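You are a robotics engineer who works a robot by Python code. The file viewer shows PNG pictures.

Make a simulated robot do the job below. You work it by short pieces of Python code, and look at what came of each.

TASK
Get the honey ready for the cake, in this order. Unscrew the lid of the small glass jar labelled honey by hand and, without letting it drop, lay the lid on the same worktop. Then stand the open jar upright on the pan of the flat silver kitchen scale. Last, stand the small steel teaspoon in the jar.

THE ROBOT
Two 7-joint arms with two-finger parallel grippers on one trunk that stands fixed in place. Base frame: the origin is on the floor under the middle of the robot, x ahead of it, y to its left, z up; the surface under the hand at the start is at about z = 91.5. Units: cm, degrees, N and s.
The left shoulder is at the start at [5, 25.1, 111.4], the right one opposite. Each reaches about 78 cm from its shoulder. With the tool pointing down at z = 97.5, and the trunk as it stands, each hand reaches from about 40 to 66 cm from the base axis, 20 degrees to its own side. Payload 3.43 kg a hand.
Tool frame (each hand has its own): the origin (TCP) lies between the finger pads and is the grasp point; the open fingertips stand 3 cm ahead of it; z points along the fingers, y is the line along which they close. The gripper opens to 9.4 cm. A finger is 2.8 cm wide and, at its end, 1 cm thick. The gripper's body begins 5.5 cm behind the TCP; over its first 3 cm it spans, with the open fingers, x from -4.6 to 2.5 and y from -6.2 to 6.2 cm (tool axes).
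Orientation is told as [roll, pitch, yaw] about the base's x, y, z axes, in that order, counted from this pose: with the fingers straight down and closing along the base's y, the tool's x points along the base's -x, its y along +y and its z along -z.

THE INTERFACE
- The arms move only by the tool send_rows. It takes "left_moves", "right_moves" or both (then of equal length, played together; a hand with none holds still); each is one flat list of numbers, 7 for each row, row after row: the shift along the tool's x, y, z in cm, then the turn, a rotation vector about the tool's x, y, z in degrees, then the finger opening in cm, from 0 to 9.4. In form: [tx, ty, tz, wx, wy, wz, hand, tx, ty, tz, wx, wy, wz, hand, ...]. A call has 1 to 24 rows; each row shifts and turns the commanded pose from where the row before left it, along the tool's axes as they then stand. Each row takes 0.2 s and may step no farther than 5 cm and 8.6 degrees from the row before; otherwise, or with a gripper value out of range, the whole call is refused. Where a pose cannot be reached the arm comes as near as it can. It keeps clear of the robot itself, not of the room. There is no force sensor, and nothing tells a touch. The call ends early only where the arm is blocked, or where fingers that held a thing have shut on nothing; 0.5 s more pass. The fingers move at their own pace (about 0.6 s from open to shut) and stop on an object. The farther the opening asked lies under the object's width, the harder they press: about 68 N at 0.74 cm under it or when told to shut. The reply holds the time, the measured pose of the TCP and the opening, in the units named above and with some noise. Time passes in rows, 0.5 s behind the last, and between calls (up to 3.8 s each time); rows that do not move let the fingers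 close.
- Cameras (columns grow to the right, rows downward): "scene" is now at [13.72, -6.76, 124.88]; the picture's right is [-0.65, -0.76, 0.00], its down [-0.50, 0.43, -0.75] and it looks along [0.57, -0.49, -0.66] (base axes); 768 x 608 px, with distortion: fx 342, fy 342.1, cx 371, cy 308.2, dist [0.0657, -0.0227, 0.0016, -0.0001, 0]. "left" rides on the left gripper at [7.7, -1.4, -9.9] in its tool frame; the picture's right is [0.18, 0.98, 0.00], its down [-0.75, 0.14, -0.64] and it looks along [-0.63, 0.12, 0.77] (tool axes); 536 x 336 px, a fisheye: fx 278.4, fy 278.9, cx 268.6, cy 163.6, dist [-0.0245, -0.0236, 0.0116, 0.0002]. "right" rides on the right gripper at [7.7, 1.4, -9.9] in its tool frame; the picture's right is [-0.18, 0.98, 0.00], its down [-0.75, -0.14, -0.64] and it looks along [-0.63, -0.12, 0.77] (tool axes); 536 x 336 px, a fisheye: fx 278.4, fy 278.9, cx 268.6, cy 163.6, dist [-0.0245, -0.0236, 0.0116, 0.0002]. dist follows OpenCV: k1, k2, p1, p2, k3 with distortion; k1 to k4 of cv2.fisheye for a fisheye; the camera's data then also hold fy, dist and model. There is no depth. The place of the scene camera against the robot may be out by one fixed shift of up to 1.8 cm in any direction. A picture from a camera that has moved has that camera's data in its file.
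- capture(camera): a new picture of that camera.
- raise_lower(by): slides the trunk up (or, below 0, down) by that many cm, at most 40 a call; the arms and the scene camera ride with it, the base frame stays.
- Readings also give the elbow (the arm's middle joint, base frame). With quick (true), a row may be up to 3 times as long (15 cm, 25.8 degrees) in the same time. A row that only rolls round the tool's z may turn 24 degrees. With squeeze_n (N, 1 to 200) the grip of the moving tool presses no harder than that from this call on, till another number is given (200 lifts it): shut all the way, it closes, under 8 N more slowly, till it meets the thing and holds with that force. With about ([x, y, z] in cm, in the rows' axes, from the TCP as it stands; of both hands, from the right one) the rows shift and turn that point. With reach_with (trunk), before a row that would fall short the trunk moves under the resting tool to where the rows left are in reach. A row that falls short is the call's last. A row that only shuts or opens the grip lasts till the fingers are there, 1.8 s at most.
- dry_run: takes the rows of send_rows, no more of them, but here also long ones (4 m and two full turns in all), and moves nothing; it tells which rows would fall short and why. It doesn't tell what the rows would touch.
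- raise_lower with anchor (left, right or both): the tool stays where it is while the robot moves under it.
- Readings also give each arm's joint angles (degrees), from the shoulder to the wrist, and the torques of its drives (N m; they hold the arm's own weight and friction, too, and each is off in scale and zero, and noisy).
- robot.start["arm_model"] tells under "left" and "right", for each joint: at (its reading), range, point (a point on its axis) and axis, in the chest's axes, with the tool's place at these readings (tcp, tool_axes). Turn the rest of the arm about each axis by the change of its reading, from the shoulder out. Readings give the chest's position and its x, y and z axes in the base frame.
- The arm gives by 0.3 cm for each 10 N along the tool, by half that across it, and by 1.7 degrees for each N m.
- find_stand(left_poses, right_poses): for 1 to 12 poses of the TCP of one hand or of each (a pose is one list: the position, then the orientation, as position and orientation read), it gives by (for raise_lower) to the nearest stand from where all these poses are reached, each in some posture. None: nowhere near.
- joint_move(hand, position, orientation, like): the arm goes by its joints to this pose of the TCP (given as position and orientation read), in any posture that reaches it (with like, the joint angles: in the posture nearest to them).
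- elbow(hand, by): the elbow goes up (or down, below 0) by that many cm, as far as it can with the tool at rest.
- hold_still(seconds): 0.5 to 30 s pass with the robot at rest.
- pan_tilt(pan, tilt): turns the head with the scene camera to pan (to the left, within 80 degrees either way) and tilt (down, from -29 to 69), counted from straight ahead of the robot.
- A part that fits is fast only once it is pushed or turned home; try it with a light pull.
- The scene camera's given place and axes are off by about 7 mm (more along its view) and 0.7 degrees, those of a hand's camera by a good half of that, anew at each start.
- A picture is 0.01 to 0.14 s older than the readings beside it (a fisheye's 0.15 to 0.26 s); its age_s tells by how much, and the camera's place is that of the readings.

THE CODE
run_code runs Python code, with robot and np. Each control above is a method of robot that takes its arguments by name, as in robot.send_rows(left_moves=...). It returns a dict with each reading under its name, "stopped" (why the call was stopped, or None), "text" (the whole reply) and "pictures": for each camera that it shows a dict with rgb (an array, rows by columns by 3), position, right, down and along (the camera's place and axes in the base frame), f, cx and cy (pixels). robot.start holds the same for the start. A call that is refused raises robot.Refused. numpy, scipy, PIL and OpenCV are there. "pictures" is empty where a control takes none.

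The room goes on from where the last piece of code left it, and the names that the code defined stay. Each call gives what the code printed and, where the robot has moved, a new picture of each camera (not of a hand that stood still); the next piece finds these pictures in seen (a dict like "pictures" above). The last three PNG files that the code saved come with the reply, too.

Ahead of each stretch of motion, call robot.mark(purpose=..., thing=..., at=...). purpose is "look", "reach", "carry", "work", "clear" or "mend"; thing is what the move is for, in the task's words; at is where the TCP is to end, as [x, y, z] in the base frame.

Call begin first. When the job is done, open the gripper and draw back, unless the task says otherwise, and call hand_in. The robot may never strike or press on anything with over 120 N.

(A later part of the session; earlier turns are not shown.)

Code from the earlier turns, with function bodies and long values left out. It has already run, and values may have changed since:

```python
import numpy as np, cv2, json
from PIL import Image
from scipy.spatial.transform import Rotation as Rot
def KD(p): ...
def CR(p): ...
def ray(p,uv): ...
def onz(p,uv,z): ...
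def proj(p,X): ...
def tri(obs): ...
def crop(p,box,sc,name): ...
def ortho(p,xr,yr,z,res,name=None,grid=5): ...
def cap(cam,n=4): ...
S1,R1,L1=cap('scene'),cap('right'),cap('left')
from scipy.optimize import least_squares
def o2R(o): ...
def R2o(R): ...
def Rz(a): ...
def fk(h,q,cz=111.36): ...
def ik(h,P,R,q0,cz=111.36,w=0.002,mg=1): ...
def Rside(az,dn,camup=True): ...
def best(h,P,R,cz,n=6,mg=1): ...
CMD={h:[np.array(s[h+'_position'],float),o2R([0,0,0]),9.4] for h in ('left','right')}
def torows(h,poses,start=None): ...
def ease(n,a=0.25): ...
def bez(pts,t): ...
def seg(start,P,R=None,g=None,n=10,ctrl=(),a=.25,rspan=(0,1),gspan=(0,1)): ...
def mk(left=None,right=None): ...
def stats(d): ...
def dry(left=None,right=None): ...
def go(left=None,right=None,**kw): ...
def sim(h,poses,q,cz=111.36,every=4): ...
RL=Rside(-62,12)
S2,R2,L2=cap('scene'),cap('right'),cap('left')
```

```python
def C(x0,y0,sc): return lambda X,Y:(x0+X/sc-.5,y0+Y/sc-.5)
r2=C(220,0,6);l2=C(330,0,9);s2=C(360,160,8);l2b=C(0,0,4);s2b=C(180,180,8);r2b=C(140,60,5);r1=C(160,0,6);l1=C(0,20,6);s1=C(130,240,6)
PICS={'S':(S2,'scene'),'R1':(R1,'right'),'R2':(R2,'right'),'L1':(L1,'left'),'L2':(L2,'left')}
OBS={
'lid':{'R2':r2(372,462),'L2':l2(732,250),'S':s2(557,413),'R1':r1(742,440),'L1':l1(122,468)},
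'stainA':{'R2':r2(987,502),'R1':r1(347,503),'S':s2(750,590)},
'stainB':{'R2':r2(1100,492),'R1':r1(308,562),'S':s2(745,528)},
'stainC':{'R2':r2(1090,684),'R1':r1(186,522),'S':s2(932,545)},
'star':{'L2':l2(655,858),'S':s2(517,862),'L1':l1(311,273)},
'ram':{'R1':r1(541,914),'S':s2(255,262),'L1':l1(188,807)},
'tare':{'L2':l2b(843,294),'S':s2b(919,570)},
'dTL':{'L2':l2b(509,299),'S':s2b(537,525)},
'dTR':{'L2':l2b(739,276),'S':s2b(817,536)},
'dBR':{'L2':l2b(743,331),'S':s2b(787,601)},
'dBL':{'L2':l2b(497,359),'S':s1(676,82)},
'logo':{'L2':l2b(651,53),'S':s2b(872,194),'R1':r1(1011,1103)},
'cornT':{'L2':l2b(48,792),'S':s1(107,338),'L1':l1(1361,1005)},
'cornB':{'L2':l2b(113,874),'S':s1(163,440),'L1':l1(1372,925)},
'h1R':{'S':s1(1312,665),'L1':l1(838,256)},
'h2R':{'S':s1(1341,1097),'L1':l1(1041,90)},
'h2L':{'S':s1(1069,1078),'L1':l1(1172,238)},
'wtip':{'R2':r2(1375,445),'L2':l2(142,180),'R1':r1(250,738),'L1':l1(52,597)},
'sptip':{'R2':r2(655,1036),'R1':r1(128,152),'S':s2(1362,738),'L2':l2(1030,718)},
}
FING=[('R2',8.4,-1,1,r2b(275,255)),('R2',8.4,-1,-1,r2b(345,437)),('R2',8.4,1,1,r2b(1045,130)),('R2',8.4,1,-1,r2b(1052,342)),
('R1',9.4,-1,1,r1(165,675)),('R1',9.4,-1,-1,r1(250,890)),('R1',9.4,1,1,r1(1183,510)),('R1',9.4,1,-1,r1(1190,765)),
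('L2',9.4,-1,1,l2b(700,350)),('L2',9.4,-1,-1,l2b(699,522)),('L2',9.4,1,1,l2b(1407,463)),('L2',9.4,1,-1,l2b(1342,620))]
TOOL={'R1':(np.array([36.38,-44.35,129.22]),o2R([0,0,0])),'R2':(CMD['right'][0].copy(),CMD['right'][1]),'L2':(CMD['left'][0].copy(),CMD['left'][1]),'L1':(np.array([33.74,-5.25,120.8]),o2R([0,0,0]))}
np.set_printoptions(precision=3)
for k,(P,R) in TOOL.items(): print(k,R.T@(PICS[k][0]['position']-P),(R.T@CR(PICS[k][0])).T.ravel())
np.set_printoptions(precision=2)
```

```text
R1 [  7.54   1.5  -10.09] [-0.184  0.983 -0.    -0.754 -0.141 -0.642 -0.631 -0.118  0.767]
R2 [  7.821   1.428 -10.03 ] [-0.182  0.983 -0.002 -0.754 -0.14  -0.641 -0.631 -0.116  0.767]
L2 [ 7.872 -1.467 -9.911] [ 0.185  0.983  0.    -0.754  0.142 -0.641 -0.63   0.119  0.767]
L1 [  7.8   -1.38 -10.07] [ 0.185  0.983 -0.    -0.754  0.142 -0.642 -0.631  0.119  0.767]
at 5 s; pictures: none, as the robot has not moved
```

```python
def adj(p,e):
    q=dict(p); Rc=CR(p); U,_,Vt=np.linalg.svd(Rc); Rc=U@Vt
    q['position']=p['position']+Rc@e[:3]; Rn=Rc@Rot.from_rotvec(np.radians(e[3:6])).as_matrix()
    q['right'],q['down'],q['along']=Rn.T; return q
def toolcam(h):
    sg=1 if h=='right' else -1; p=dict(R2 if h=='right' else L2)
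    p['position']=np.array([7.7,1.44*sg,-9.95]);p['right']=np.array([-.1845*sg,.9828,0]);p['down']=np.array([-.7538,-.1415*sg,-.6417]);p['along']=np.array([-.6307,-.1184*sg,.767]);return p
SF=[('S','L2',lambda w,zt:(w,-4.7,zt),s2b(497,567),1.),('S','L2',lambda w,zt:(-w,-4.7,zt),s2b(512,708),1.),
    ('S','R2',lambda w,zt:(0,-4.9,zt),s2(624,271),1.5)]
PLANES={'cz':['stainA','stainB','stainC'],'sz':['dTL','dTR','dBR','dBL','logo']}
def BA(verbose=True):
    global E,LM,PE,FW,PL
    names=list(OBS); pk=list(PICS); X0=[tri([(PICS[k][0],uv) for k,uv in OBS[n].items()])[0] for n in names]
    def un(x):
        E={'scene':x[0:6],'right':x[6:12],'left':x[12:18]}; FW=x[18:21]; PL={'cz':x[21],'sz':x[22]}
        PE={k:x[23+6*i:29+6*i] for i,k in enumerate(pk)}; o=23+6*len(pk)
        return E,FW,PL,PE,{n:x[o+3*i:o+3*i+3] for i,n in enumerate(names)}
    def f(x,pr=False):
        E,FW,PL,PE,LM=un(x); r=[]
        cams={k:adj(p,E[c]+PE[k]) for k,(p,c) in PICS.items()}
        for n in names:
            for k,uv in OBS[n].items():
                d=proj(cams[k],LM[n])[0]-uv; r+=list(d/(1.5 if n in('wtip','sptip','cornT') else .6))
                if pr and np.abs(d).max()>.9: print(n,k,d)
        for k,g,sy,sx,uv in FING:
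            c=PICS[k][1]; d=proj(adj(toolcam(c),E[c]),[sx*FW[0],sy*(g/2+FW[2]),FW[1]])[0]-uv; r+=list(d/1.)
            if pr: print('fing',k,d)
        for k,t,fn,uv,sg in SF:
            P,R=TOOL[t]; d=proj(cams[k],P+R@np.array(fn(FW[0],FW[1])))[0]-uv; r+=list(d/sg)
            if pr: print('sf',d)
        r+=list(E['scene']/[1.2,1.2,1.4,.6,.6,.6])+list(E['right']/[.25,.25,.35,.35,.35,.35])+list(E['left']/[.25,.25,.35,.35,.35,.35])
        for k in pk: r+=list(PE[k]/[.09,.09,.09,.1,.1,.1])
        r+=[(FW[0]-1.3)/.2,(FW[1]-3)/.05,FW[2]/.1]
        for k,ns in PLANES.items(): r+=[(LM[n][2]-PL[k])/.03 for n in ns]
        return np.array(r)
    x0=np.r_[np.zeros(18),1.3,3,0,91.5,93,np.zeros(6*len(pk)),np.ravel(X0)]
    res=least_squares(f,x0,loss='soft_l1',f_scale=1.5); E,FW,PL,PE,LM=un(res.x)
    sd=np.sqrt(np.diag(np.linalg.pinv(res.jac.T@res.jac)))
    if verbose: f(res.x,True)
    print(E,FW,PL,'sd',sd[21:23]); 
    for n in names: print(n,LM[n])
BA()
def cal(p,c): return adj(p,E[c])
def calk(k): return adj(PICS[k][0],E[PICS[k][1]]+PE[k])
```

```text
stainB S [-0.1   1.11]
stainC R1 [ 0.15 -2.95]
cornT L1 [-0.14 -1.06]
wtip L1 [ 0.93 -1.02]
sptip R1 [ 0.12 -2.25]
sptip L2 [-1.18 -1.22]
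fing R2 [ 0.15 -0.45]
fing R2 [0.21 0.92]
fing R2 [-0.23  0.08]
fing R2 [-0.42 -0.68]
fing R1 [-0.45 -0.23]
fing R1 [-0.05  1.23]
fing R1 [0.51 0.13]
fing R1 [-0.2  -0.83]
fing L2 [ 0.05 -0.07]
fing L2 [ 0.12 -0.32]
fing L2 [-0.47  0.1 ]
fing L2 [ 0.51 -0.88]
sf [-0.18 -0.11]
sf [0.36 1.06]
sf [ 0.23 -0.72]
{'scene': array([ 0.1 ,  0.43,  0.23, -0.55, -0.15, -0.05]), 'right': array([-0.33,  0.18, -0.27, -0.27,  0.19, -0.25]), 'left': array([ 0.42, -0.01,  0.22,  0.07,  0.05,  0.08])} [1.34 2.98 0.03] {'cz': np.float64(91.46153559356593), 'sz': np.float64(93.16039771353651)} sd [0.23 0.18]
lid [ 44.01 -43.82 101.32]
stainA [ 47.71 -56.45  91.46]
stainB [ 49.5  -58.27  91.47]
stainC [ 46.45 -61.54  91.46]
star [ 41.48 -41.28  93.9 ]
ram [ 61.47 -52.9   95.96]
tare [ 59.33 -28.91  93.35]
dTL [ 66.26 -23.8   93.16]
dTR [ 62.08 -28.08  93.16]
dBR [ 60.34 -26.39  93.16]
dBL [ 64.45 -22.08  93.16]
logo [ 75.83 -37.41  93.16]
cornT [66.21 -7.37 90.75]
cornB [65.35 -7.32 87.99]
h1R [ 46.86 -29.75  78.42]
h2R [ 47.03 -29.88  54.06]
h2L [ 53.82 -22.47  54.88]
wtip [ 54.74 -61.55  92.78]
sptip [ 34.18 -59.39  92.59]
at 5 s; pictures: none, as the robot has not moved
```

```python
def circ(c,r,n=60):
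    t=np.linspace(0,2*np.pi,n); return np.array(c)+np.stack([r*np.cos(t),r*np.sin(t),0*t],1)
def over(p,curves,box,sc,name=None):
    im=Image.fromarray(p['rgb']).crop(box); im=np.array(im.resize((int(im.width*sc),int(im.height*sc)),Image.BICUBIC))
    for i,c in enumerate(curves):
        uv=(proj(p,c)+.5-box[:2])*sc
        col=[(0,255,0),(255,0,0),(0,200,255),(255,0,255)][i%4]
        if len(uv)==1: cv2.circle(im,tuple(int(v) for v in uv[0]),4,col,1)
        else: cv2.polylines(im,[uv.round().astype(np.int32)],False,col,1,cv2.LINE_AA)
    if name: Image.fromarray(im).save(name)
    return im
J=LM['lid'][:2].copy()
cs=[circ([*J,101.3],2.72),circ([*J,99.8],2.72),circ([*J,96.7],3.15),circ([*J,91.9],3.15)]
Image.fromarray(np.hstack([over(calk('L2'),cs,(350,0,450,115),7),over(calk('R2'),cs,(230,0,330,115),7)])).save('a.png')
over(calk('S'),cs,(390,195,470,285),9,'b.png')
im=ortho(calk('L2'),(35,85),(-55,-5),91.5,0.05,'c.png')
```

```text
at 5 s; pictures: a.png, b.png, c.png
```

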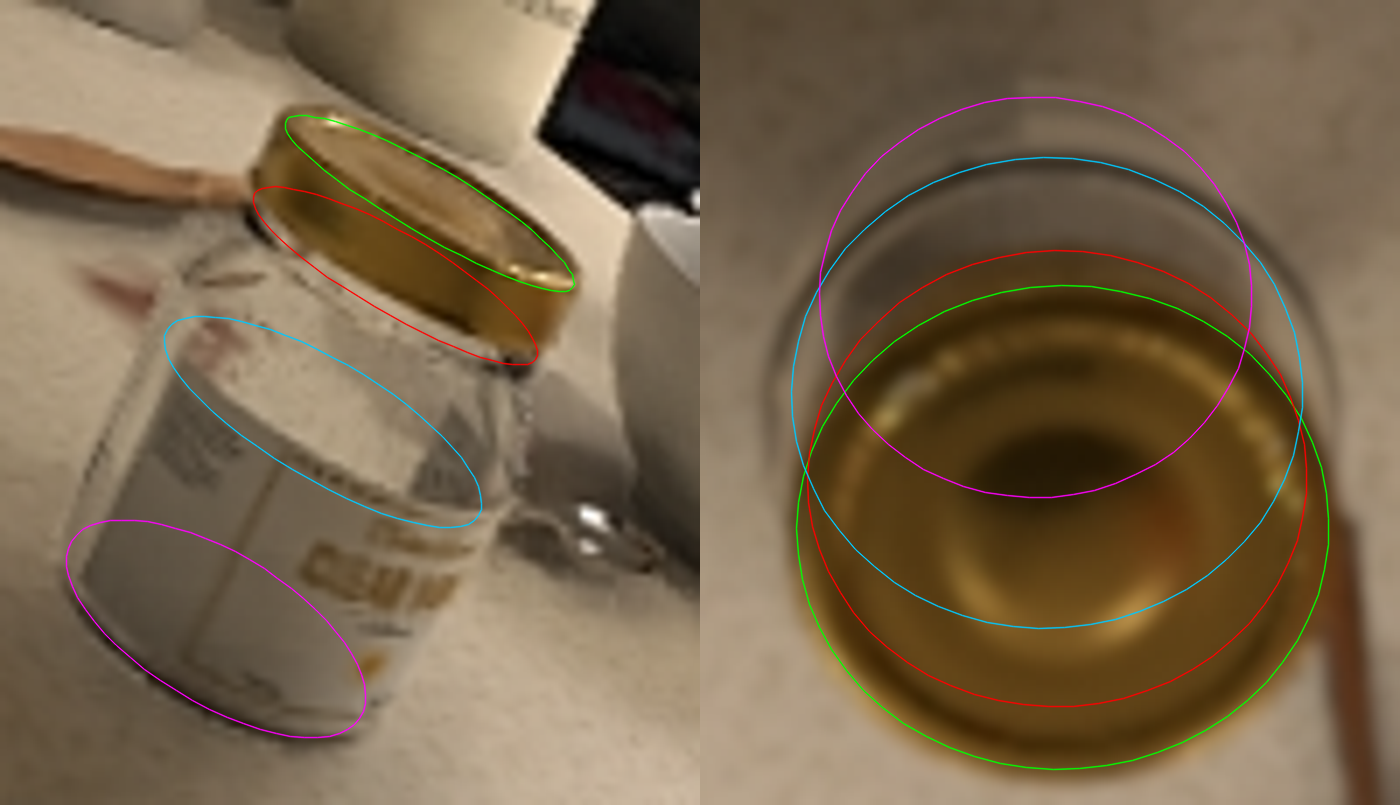

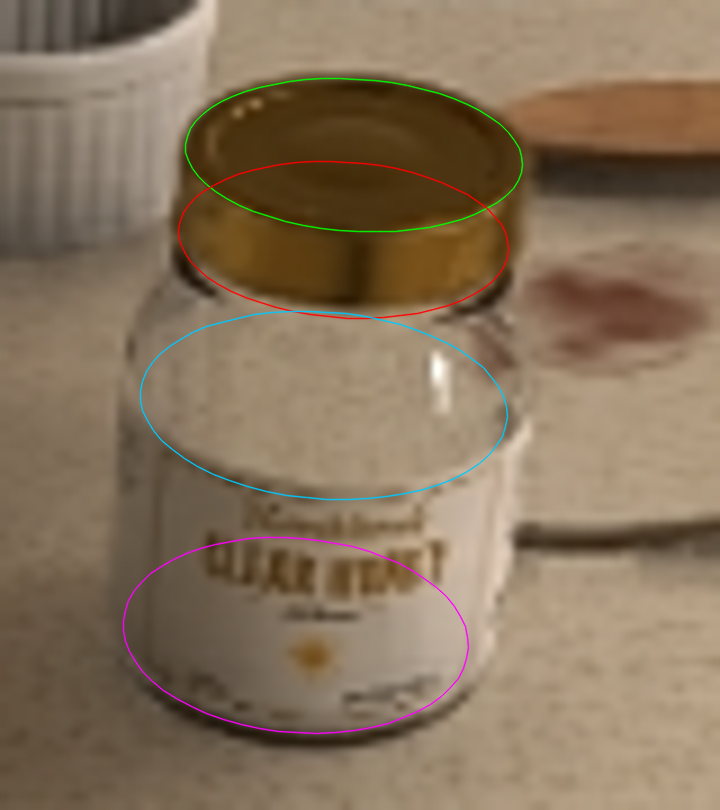

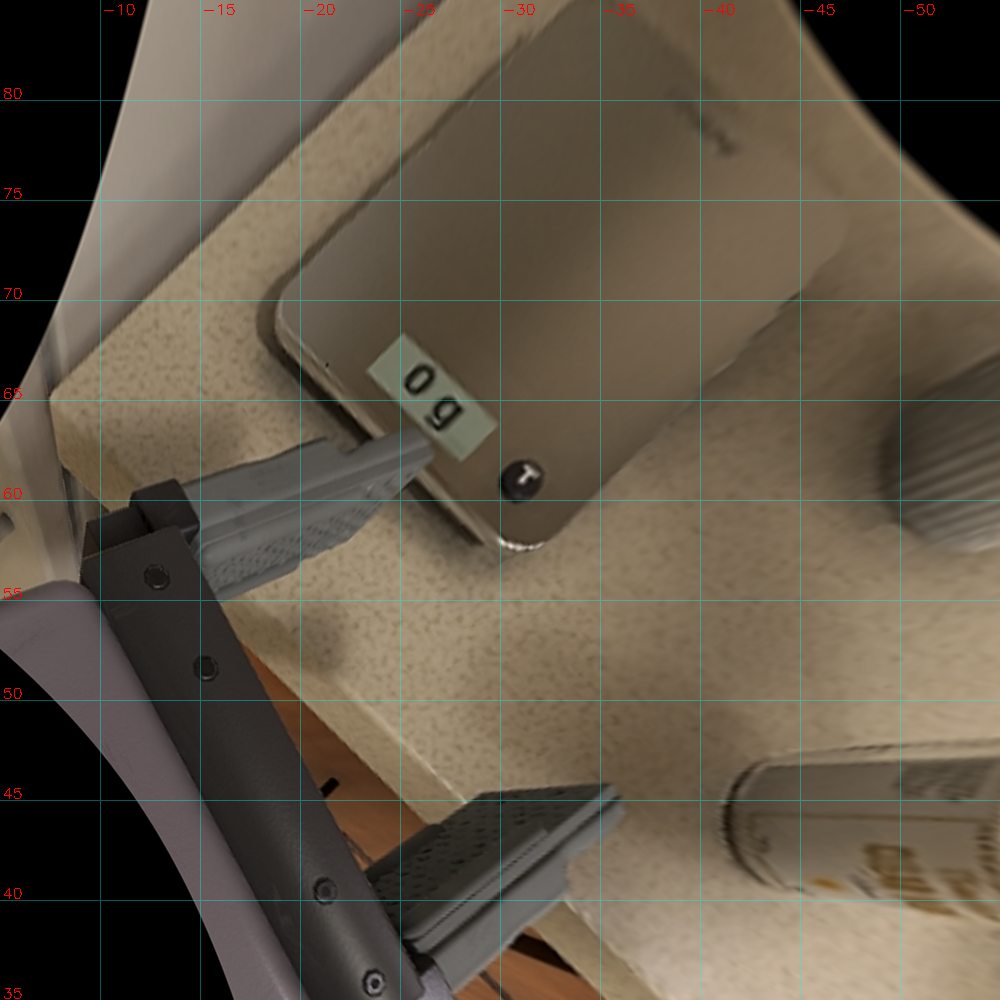

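```python
H=np.array([51.8,-28.0])
dry(left=seg(CMD['left'],np.array([*H,96.4])-0.6*RL[:,2],n=8))
G=np.array([44.0,-43.82,102.95])
pr=seg(CMD['right'],G,g=7.4,n=7,ctrl=[[44.0,-43.82,107.5]])
pr+=[[G,pr[-1][1],0.0]]
robot.mark(purpose='reach',thing='lid of the honey jar',at=G.tolist())
r=go(right=pr)
```

```text
left_moves 8 max step 1.67 max turn 0.0
every row is in reach
STOPPED: None
time_s: 7.9
left_position: [48.35, -18.42, 99.32]
left_orientation: [-0.4, 77.9, 117.6]
left_grip_width: 9.41
left_joint angles: [64.1, 4.5, -75.2, 88.6, -152.4, 27.8, 35.8]
left_joint torques: [12.02, -2.87, 5.25, 3.42, -0.32, -0.9, 0.08]
left_elbow: [32.08, 25.46, 98.85]
right_position: [43.99, -43.87, 102.67]
right_orientation: [0.1, -0.2, -134.8]
right_grip_width: 5.72
right_joint angles: [-27.1, 132.2, 14.1, 89.6, 128.5, -74.0, 144.3]
right_joint torques: [9.26, 6.89, 4.01, -3.04, 0.07, -0.04, 0.01]
right_elbow: [15.96, -46.97, 128.83]
right joints allow a turn about the tool's z of: [40.0, -320.0]
trunk travel left (down, up): [-32.9, 10.3]
chest position: [-0.03, -0.01, 111.35]
chest axes: [[1.0, 0.0, 0.0], [0.0, 1.0, 0.0], [0.0, 0.0, 1.0]]
head pan, tilt: [-40.6, 41.2]
left cmd [ 48.41 -18.36  99.28] err [-0.06 -0.06  0.04] [ 0.13 -0.03 -0.01]
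right cmd [ 44.   -43.82 102.95] err [-0.01 -0.05 -0.28] [-0.21  0.07  0.2 ]
at 8 s; pictures: scene, right
```

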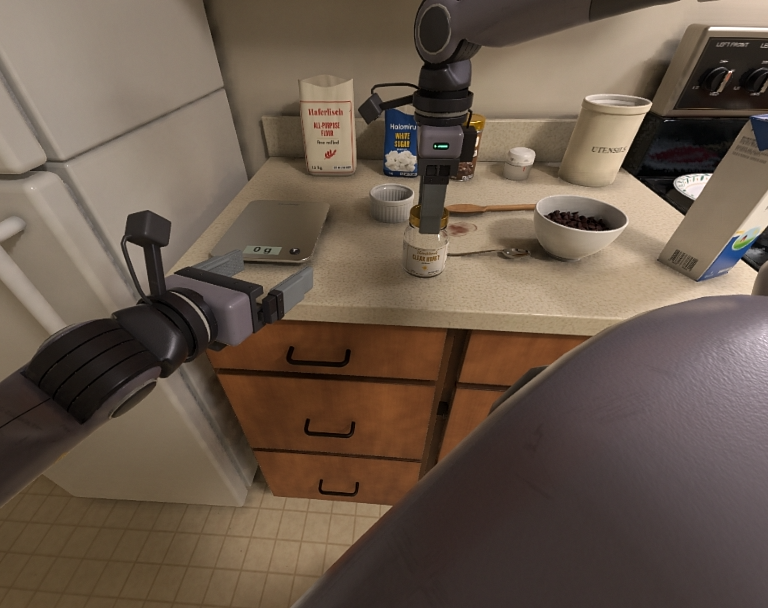

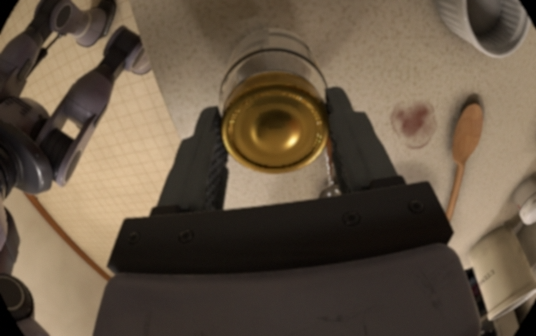

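```python
S3,R3,L3=cap('scene'),cap('right'),cap('left')
print(R3['position'],L3['position'])
cs=[circ([*J,101.35],2.87),circ([*J,100.1],2.87),circ([*J,97.0],3.45),circ([*J,92.1],3.45),[[*J,101.3]]]
Image.fromarray(np.hstack([over(adj(L3,E['left']),cs[:0],(340,0,460,115),7),over(cal(R3,'right'),cs,(195,19,355,180),5)])).save('a.png')
over(cal(S3,'scene'),cs,(390,195,470,285),9,'b.png')
```

```text
[ 50.39 -39.24 112.82] [ 45.9  -10.57 109.06]
at 8 s; pictures: a.png, b.png
```

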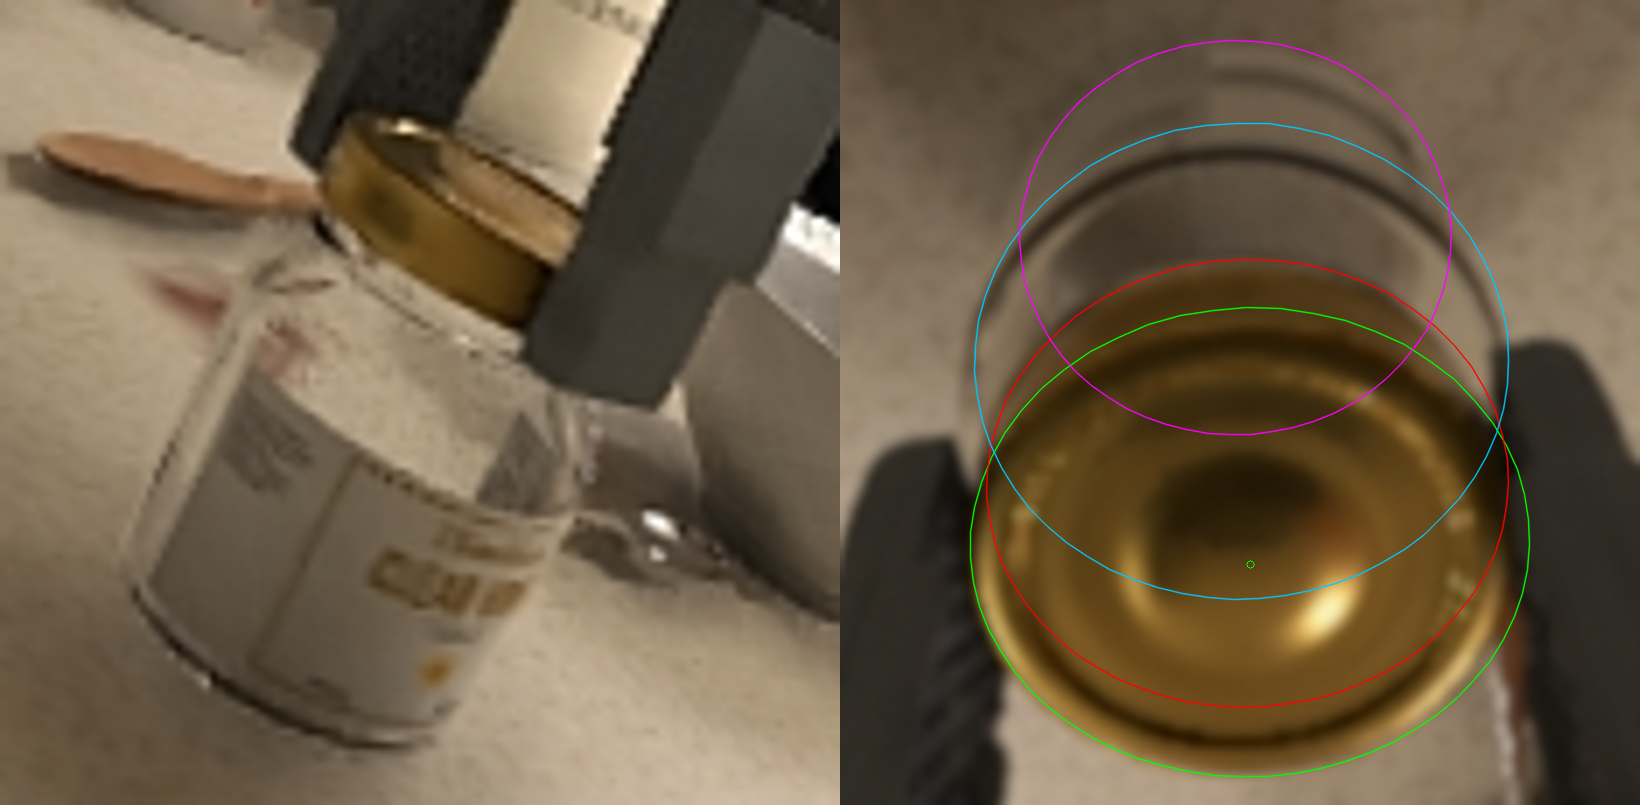

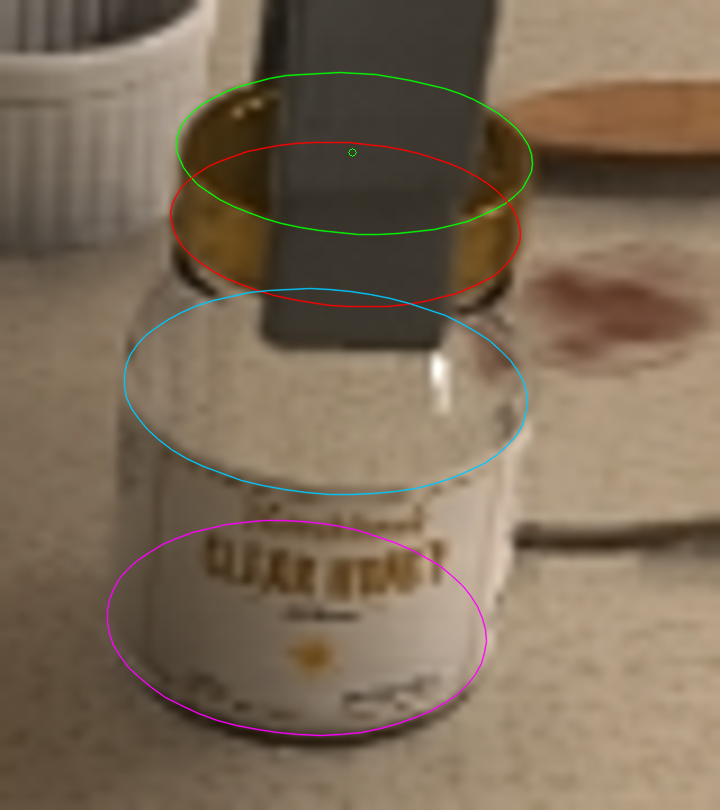

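```python
GH=np.array([*H,102.97])
pr=seg(CMD['right'],GH,n=14,ctrl=[G+[0,0,3.5],G+[.5,1.5,3.0],GH+[-1,-1.5,3.0],GH+[0,0,3.5]],a=.4)
r=dry(right=pr)
if 'every row' in r['text']:
    robot.mark(purpose='carry',thing='honey jar, to where the left hand can hold it',at=GH.tolist())
    r=go(right=pr)
```

```text
right_moves 14 max step 2.46 max turn 0.0
every row is in reach
STOPPED: None
time_s: 11.0
left_position: [48.36, -18.44, 99.31]
left_orientation: [-0.4, 77.9, 117.6]
left_grip_width: 9.41
left_joint angles: [64.0, 4.5, -75.2, 88.6, -152.4, 27.7, 35.8]
left_joint torques: [11.18, -3.18, 5.46, 2.98, -0.31, -0.85, 0.13]
left_elbow: [32.08, 25.46, 98.85]
right_position: [51.67, -28.03, 102.93]
right_orientation: [0.0, -0.2, -134.8]
right_grip_width: 5.72
right_joint angles: [-51.6, 146.5, 45.9, 78.2, 125.3, -79.2, 163.6]
right_joint torques: [13.5, 1.5, 4.57, -3.17, 0.05, 0.03, 0.05]
right_elbow: [26.31, -40.53, 126.23]
right joints allow a turn about the tool's z of: [0.0, -340.0]
trunk travel left (down, up): [-32.9, 10.3]
chest position: [-0.02, -0.03, 111.39]
chest axes: [[1.0, 0.0, -0.0002], [0.0, 1.0, 0.0002], [0.0002, -0.0002, 1.0]]
head pan, tilt: [-40.6, 41.2]
left cmd [ 48.41 -18.36  99.28] err [-0.05 -0.08  0.03] [ 0.13 -0.03 -0.01]
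right cmd [ 51.8  -28.   102.97] err [-0.13 -0.03 -0.04] [-0.14  0.14  0.2 ]
at 11 s; pictures: scene, right
```

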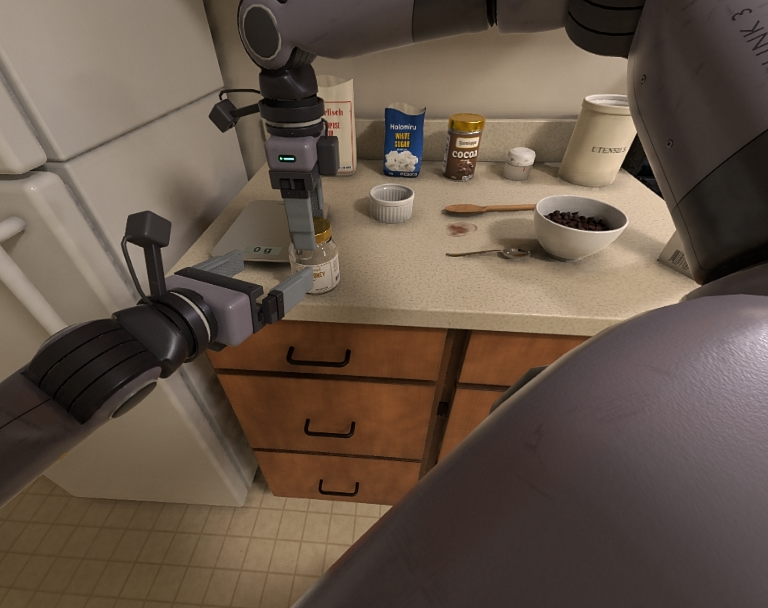

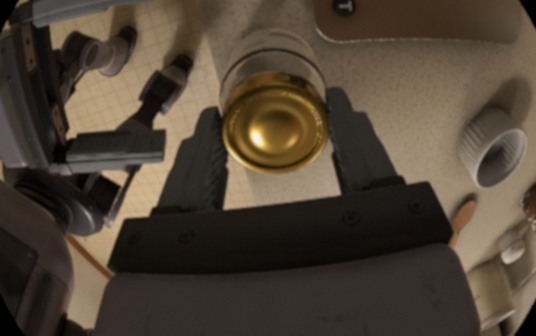

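```python
S4,R4,L4=cap('scene'),cap('right'),cap('left')
print(R4['position']-R3['position'])
cs=[circ([*H,101.35],2.87),circ([*H,100.1],2.87),circ([*H,97.0],3.45),circ([*H,92.1],3.45)]
over(adj(L2|{'rgb':L4['rgb']},E['left']+PE['L2']),cs,(130,0,400,220),5,'a.png')
crop(S4,(110,40,370,340),4,'b.png')
crop(S4,(435,235,545,270),13,'c.png')
```

```text
[ 7.84 15.68  0.03]
at 11 s; pictures: a.png, b.png, c.png
```

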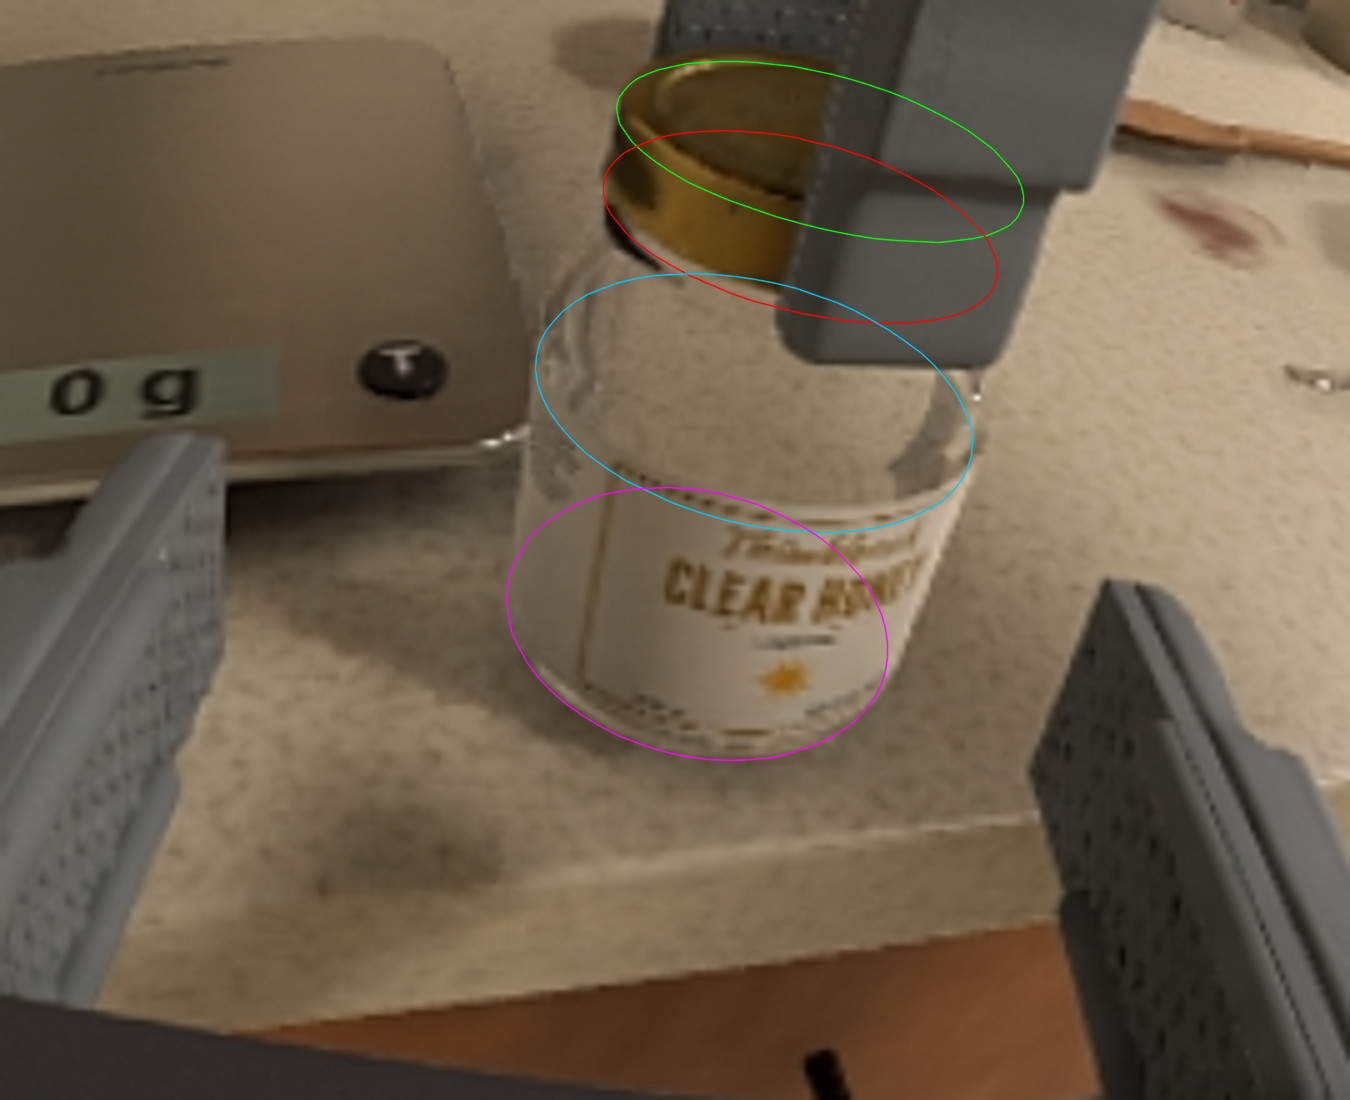

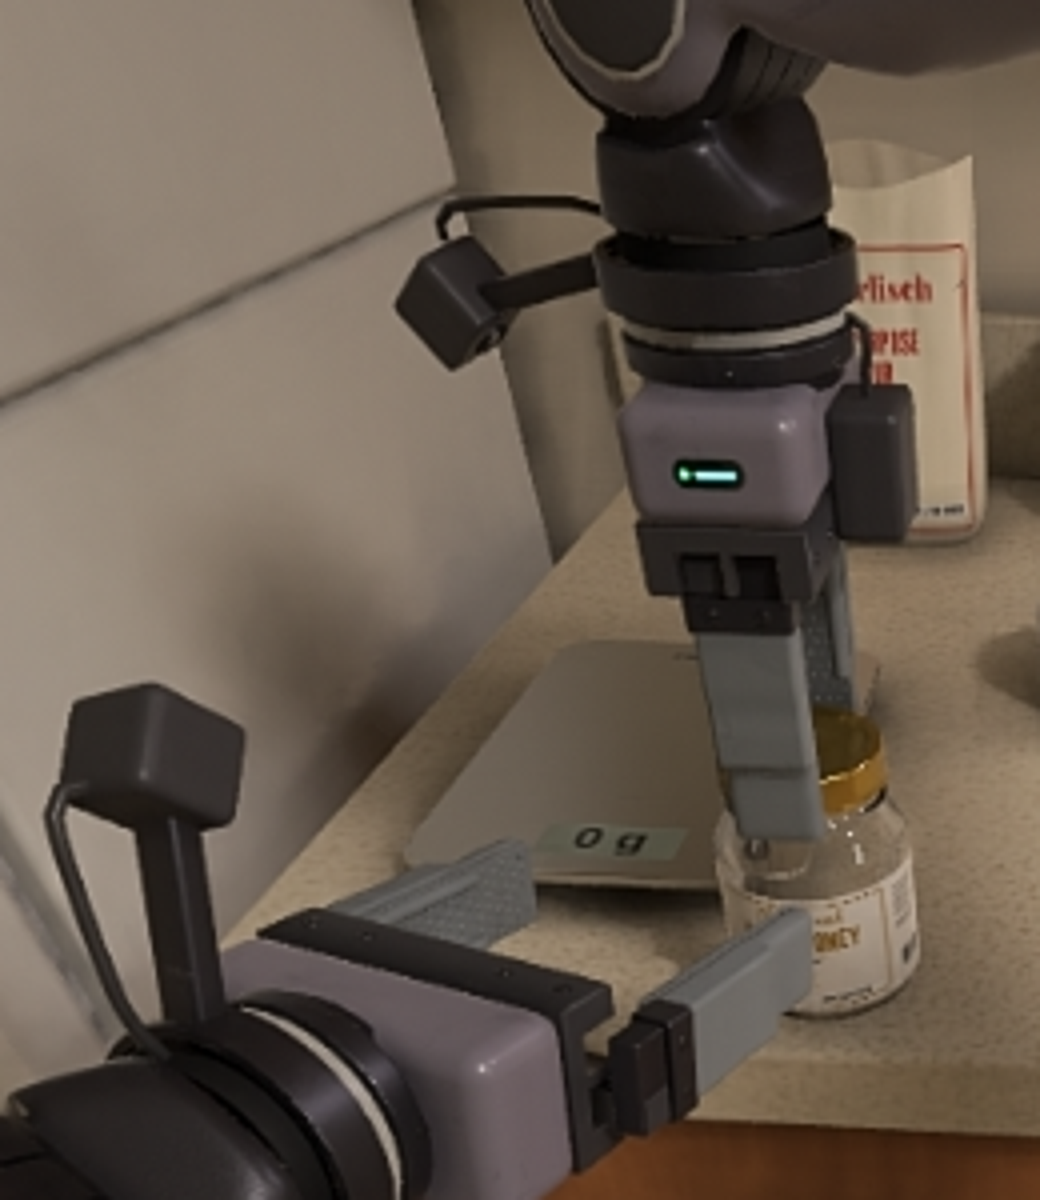

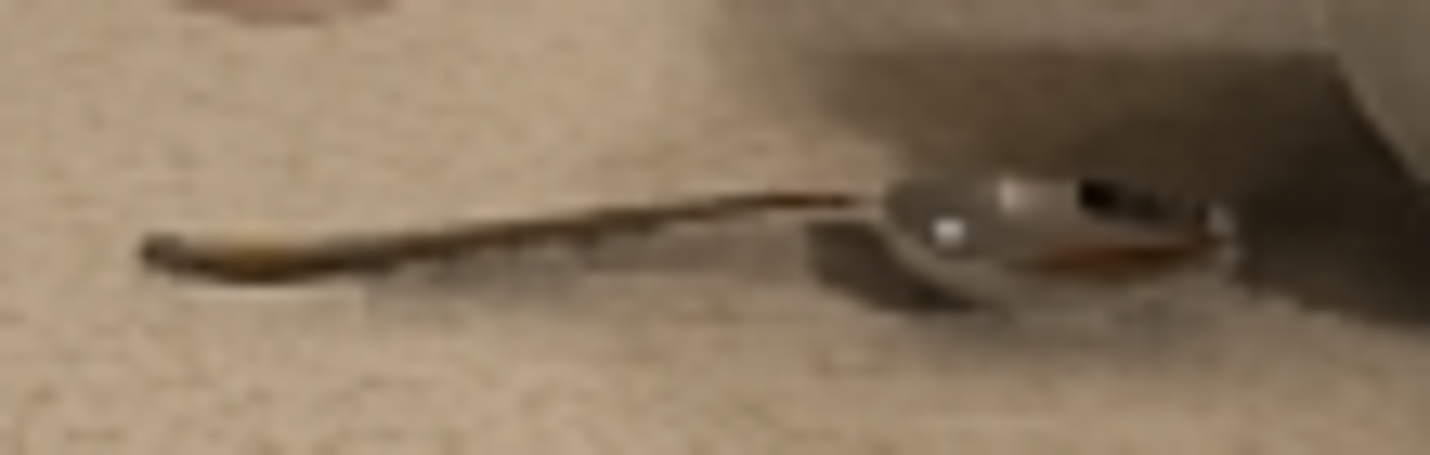

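```python
RL=Rside(-63,9)
TL=np.array([51.8,-28.02,96.2])-0.6*RL[:,2]
pl=seg(CMD['left'],TL,RL,n=10,ctrl=[TL-6*RL[:,2]],a=.35)
pl+=[[TL,RL,0.0]]
r=dry(left=pl)
if 'every row' in r['text']:
    robot.mark(purpose='reach',thing='honey jar, to hold it still',at=TL.tolist())
    r=go(left=pl)
```

```text
left_moves 11 max step 1.55 max turn 0.48
every row is in reach
STOPPED: None
time_s: 14.6
left_position: [51.52, -27.57, 96.36]
left_orientation: [-1.8, 81.0, 115.2]
left_grip_width: 7.13
left_joint angles: [65.6, -15.3, -79.1, 55.7, -149.6, 10.9, 30.6]
left_joint torques: [12.44, -3.08, 5.29, 2.54, -0.25, -0.72, 0.22]
left_elbow: [30.8, 15.24, 100.17]
right_position: [51.83, -28.07, 102.91]
right_orientation: [0.0, 0.2, -134.9]
right_grip_width: 5.72
right_joint angles: [-51.6, 146.5, 45.9, 78.1, 125.3, -79.1, 163.6]
right_joint torques: [12.96, 2.02, 3.98, -2.65, 0.16, -0.74, -0.01]
right_elbow: [25.98, -40.05, 126.07]
left joints allow a turn about the tool's z of: [220.0, -20.0]
trunk travel left (down, up): [-32.9, 10.3]
chest position: [-0.02, -0.02, 111.39]
chest axes: [[1.0, 0.0, -0.0002], [0.0, 1.0, 0.0001], [0.0002, -0.0001, 1.0]]
head pan, tilt: [-40.6, 41.2]
left cmd [ 51.53 -27.49  96.29] err [-0.01 -0.08  0.07] [ 0.12 -0.25 -0.02]
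right cmd [ 51.8  -28.   102.97] err [ 0.03 -0.07 -0.06] [ 0.14 -0.14  0.1 ]
at 15 s; pictures: scene, left
```

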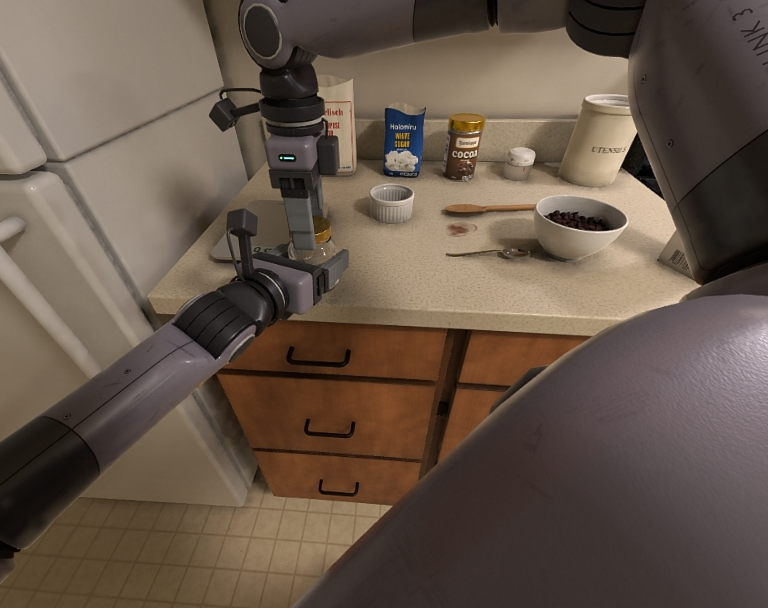

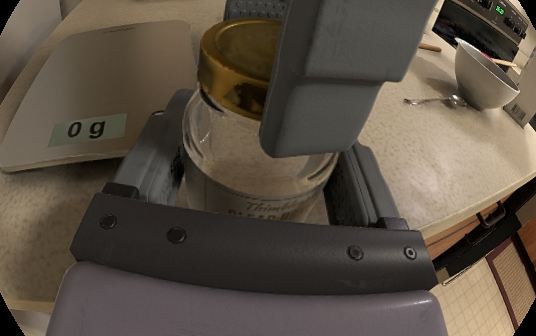

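```python
L5=cap('left',2);R5=cap('right',2)
def turn(start,deg,dz,steps):
    u=np.cumsum(steps)/np.sum(steps)
    return [[start[0]+[0,0,dz*t],Rz(deg*t)@start[1],start[2]] for t in u]
pr=turn(CMD['right'],165,0.12,[2,4,6]+[8.5]*18)
r=dry(right=pr)
if 'every row' in r['text']:
    robot.mark(purpose='work',thing='unscrew the lid of the honey jar',at=pr[-1][0].tolist())
    r=go(right=pr)
    L6=cap('left',2)
    Image.fromarray(np.vstack([L5['rgb'],L6['rgb']])).resize((1072,1344)).save('a.png')
```

```text
right_moves 21 max step 0.01 max turn 8.5
every row is in reach
STOPPED: None
time_s: 19.4
left_position: [51.6, -27.44, 96.28]
left_orientation: [-0.8, 81.1, 116.3]
left_grip_width: 7.13
left_joint angles: [65.5, -15.2, -78.8, 55.8, -149.7, 10.9, 30.5]
left_joint torques: [13.7, -3.11, 5.2, 2.97, -0.13, -1.2, 0.14]
left_elbow: [30.93, 15.53, 100.02]
right_position: [51.91, -27.89, 103.07]
right_orientation: [0.0, -0.1, 30.4]
right_grip_width: 5.72
right_joint angles: [-61.8, 140.9, 65.0, 77.9, 112.4, -88.5, 3.4]
right_joint torques: [12.16, 1.96, 4.42, -1.4, 0.3, -0.82, -0.09]
right_elbow: [26.62, -42.37, 121.97]
right joints allow a turn about the tool's z of: [170.0, -170.0]
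trunk travel left (down, up): [-32.9, 10.3]
chest position: [-0.02, -0.01, 111.33]
chest axes: [[1.0, 0.0, -0.0002], [0.0, 1.0, 0.0], [0.0002, 0.0, 1.0]]
head pan, tilt: [-40.6, 41.2]
left cmd [ 51.53 -27.49  96.29] err [ 0.07  0.05 -0.01] [-0.03 -0.16  0.09]
right cmd [ 51.8  -28.   103.09] err [ 0.11  0.11 -0.02] [ 0.05 -0.09  0.4 ]
at 19 s; pictures: scene, right, a.png
```

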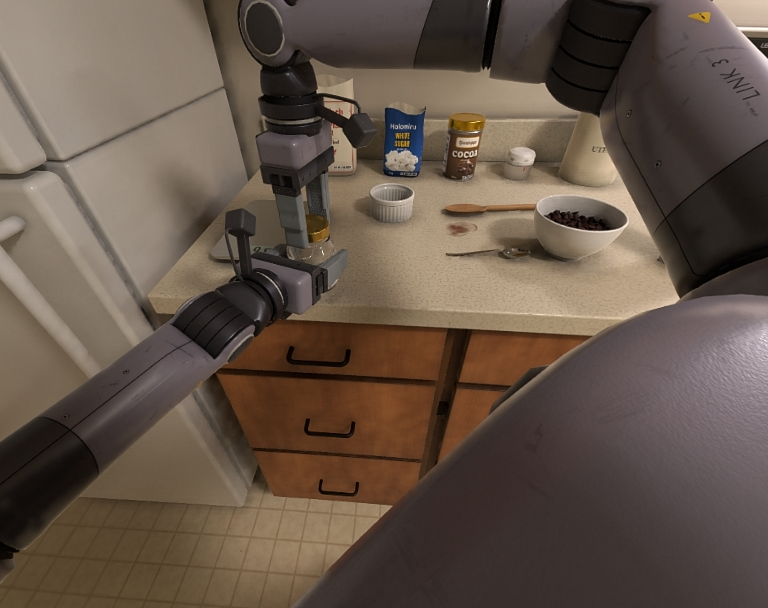

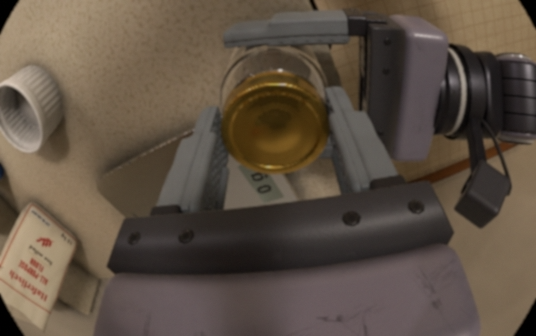

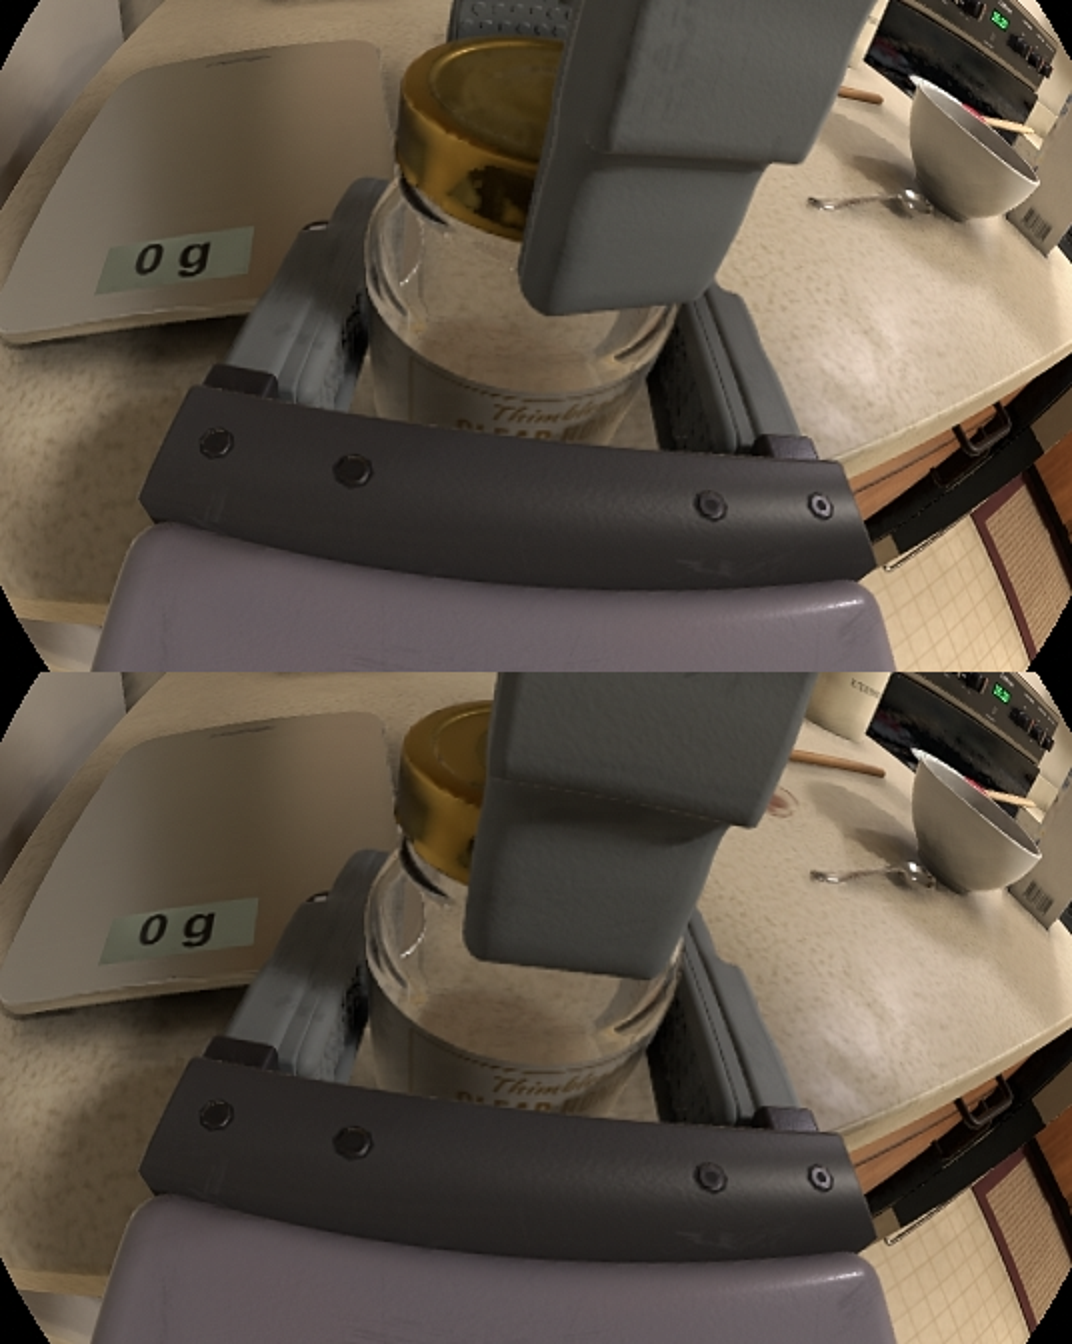

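```python
pr=turn(CMD['right'],168,0.25,[4,7]+[8.5]*18+[5])
pr+=seg(pr[-1],pr[-1][0]+[0,0,.45],n=2,a=0)
r=dry(right=pr)
if 'every row' in r['text']:
    robot.mark(purpose='work',thing='unscrew the lid of the honey jar',at=pr[-1][0].tolist())
    r=go(right=pr)
    L7=cap('left',2)
    Image.fromarray(np.vstack([L6['rgb'],L7['rgb']])).resize((1072,1344)).save('a.png')
```

```text
right_moves 23 max step 0.23 max turn 8.45
every row is in reach
STOPPED: None
time_s: 24.4
left_position: [51.54, -27.49, 96.4]
left_orientation: [-2.7, 81.1, 114.4]
left_grip_width: 7.13
left_joint angles: [65.6, -15.2, -78.9, 55.8, -149.6, 11.0, 30.4]
left_joint torques: [13.11, -3.52, 4.94, 2.79, 0.05, -0.9, 0.23]
left_elbow: [30.79, 15.48, 99.95]
right_position: [51.75, -28.05, 103.7]
right_orientation: [-0.1, 0.3, -161.6]
right_grip_width: 5.72
right_joint angles: [-62.4, 140.4, 67.3, 77.7, 111.2, -90.2, -164.4]
right_joint torques: [12.78, 1.83, 5.09, -1.68, 0.36, -0.61, -0.02]
right_elbow: [26.65, -42.8, 121.78]
right joints allow a turn about the tool's z of: [340.0, -10.0]
trunk travel left (down, up): [-32.9, 10.3]
chest position: [-0.01, 0.05, 111.25]
chest axes: [[1.0, 0.0, -0.0002], [0.0, 1.0, 0.0001], [0.0002, -0.0001, 1.0]]
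head pan, tilt: [-40.6, 41.2]
left cmd [ 51.53 -27.49  96.29] err [0.01 0.   0.11] [ 0.09 -0.42  0.07]
right cmd [ 51.8  -28.   103.79] err [-0.05 -0.05 -0.09] [ 0.19 -0.25  0.4 ]
at 24 s; pictures: scene, right, a.png
```

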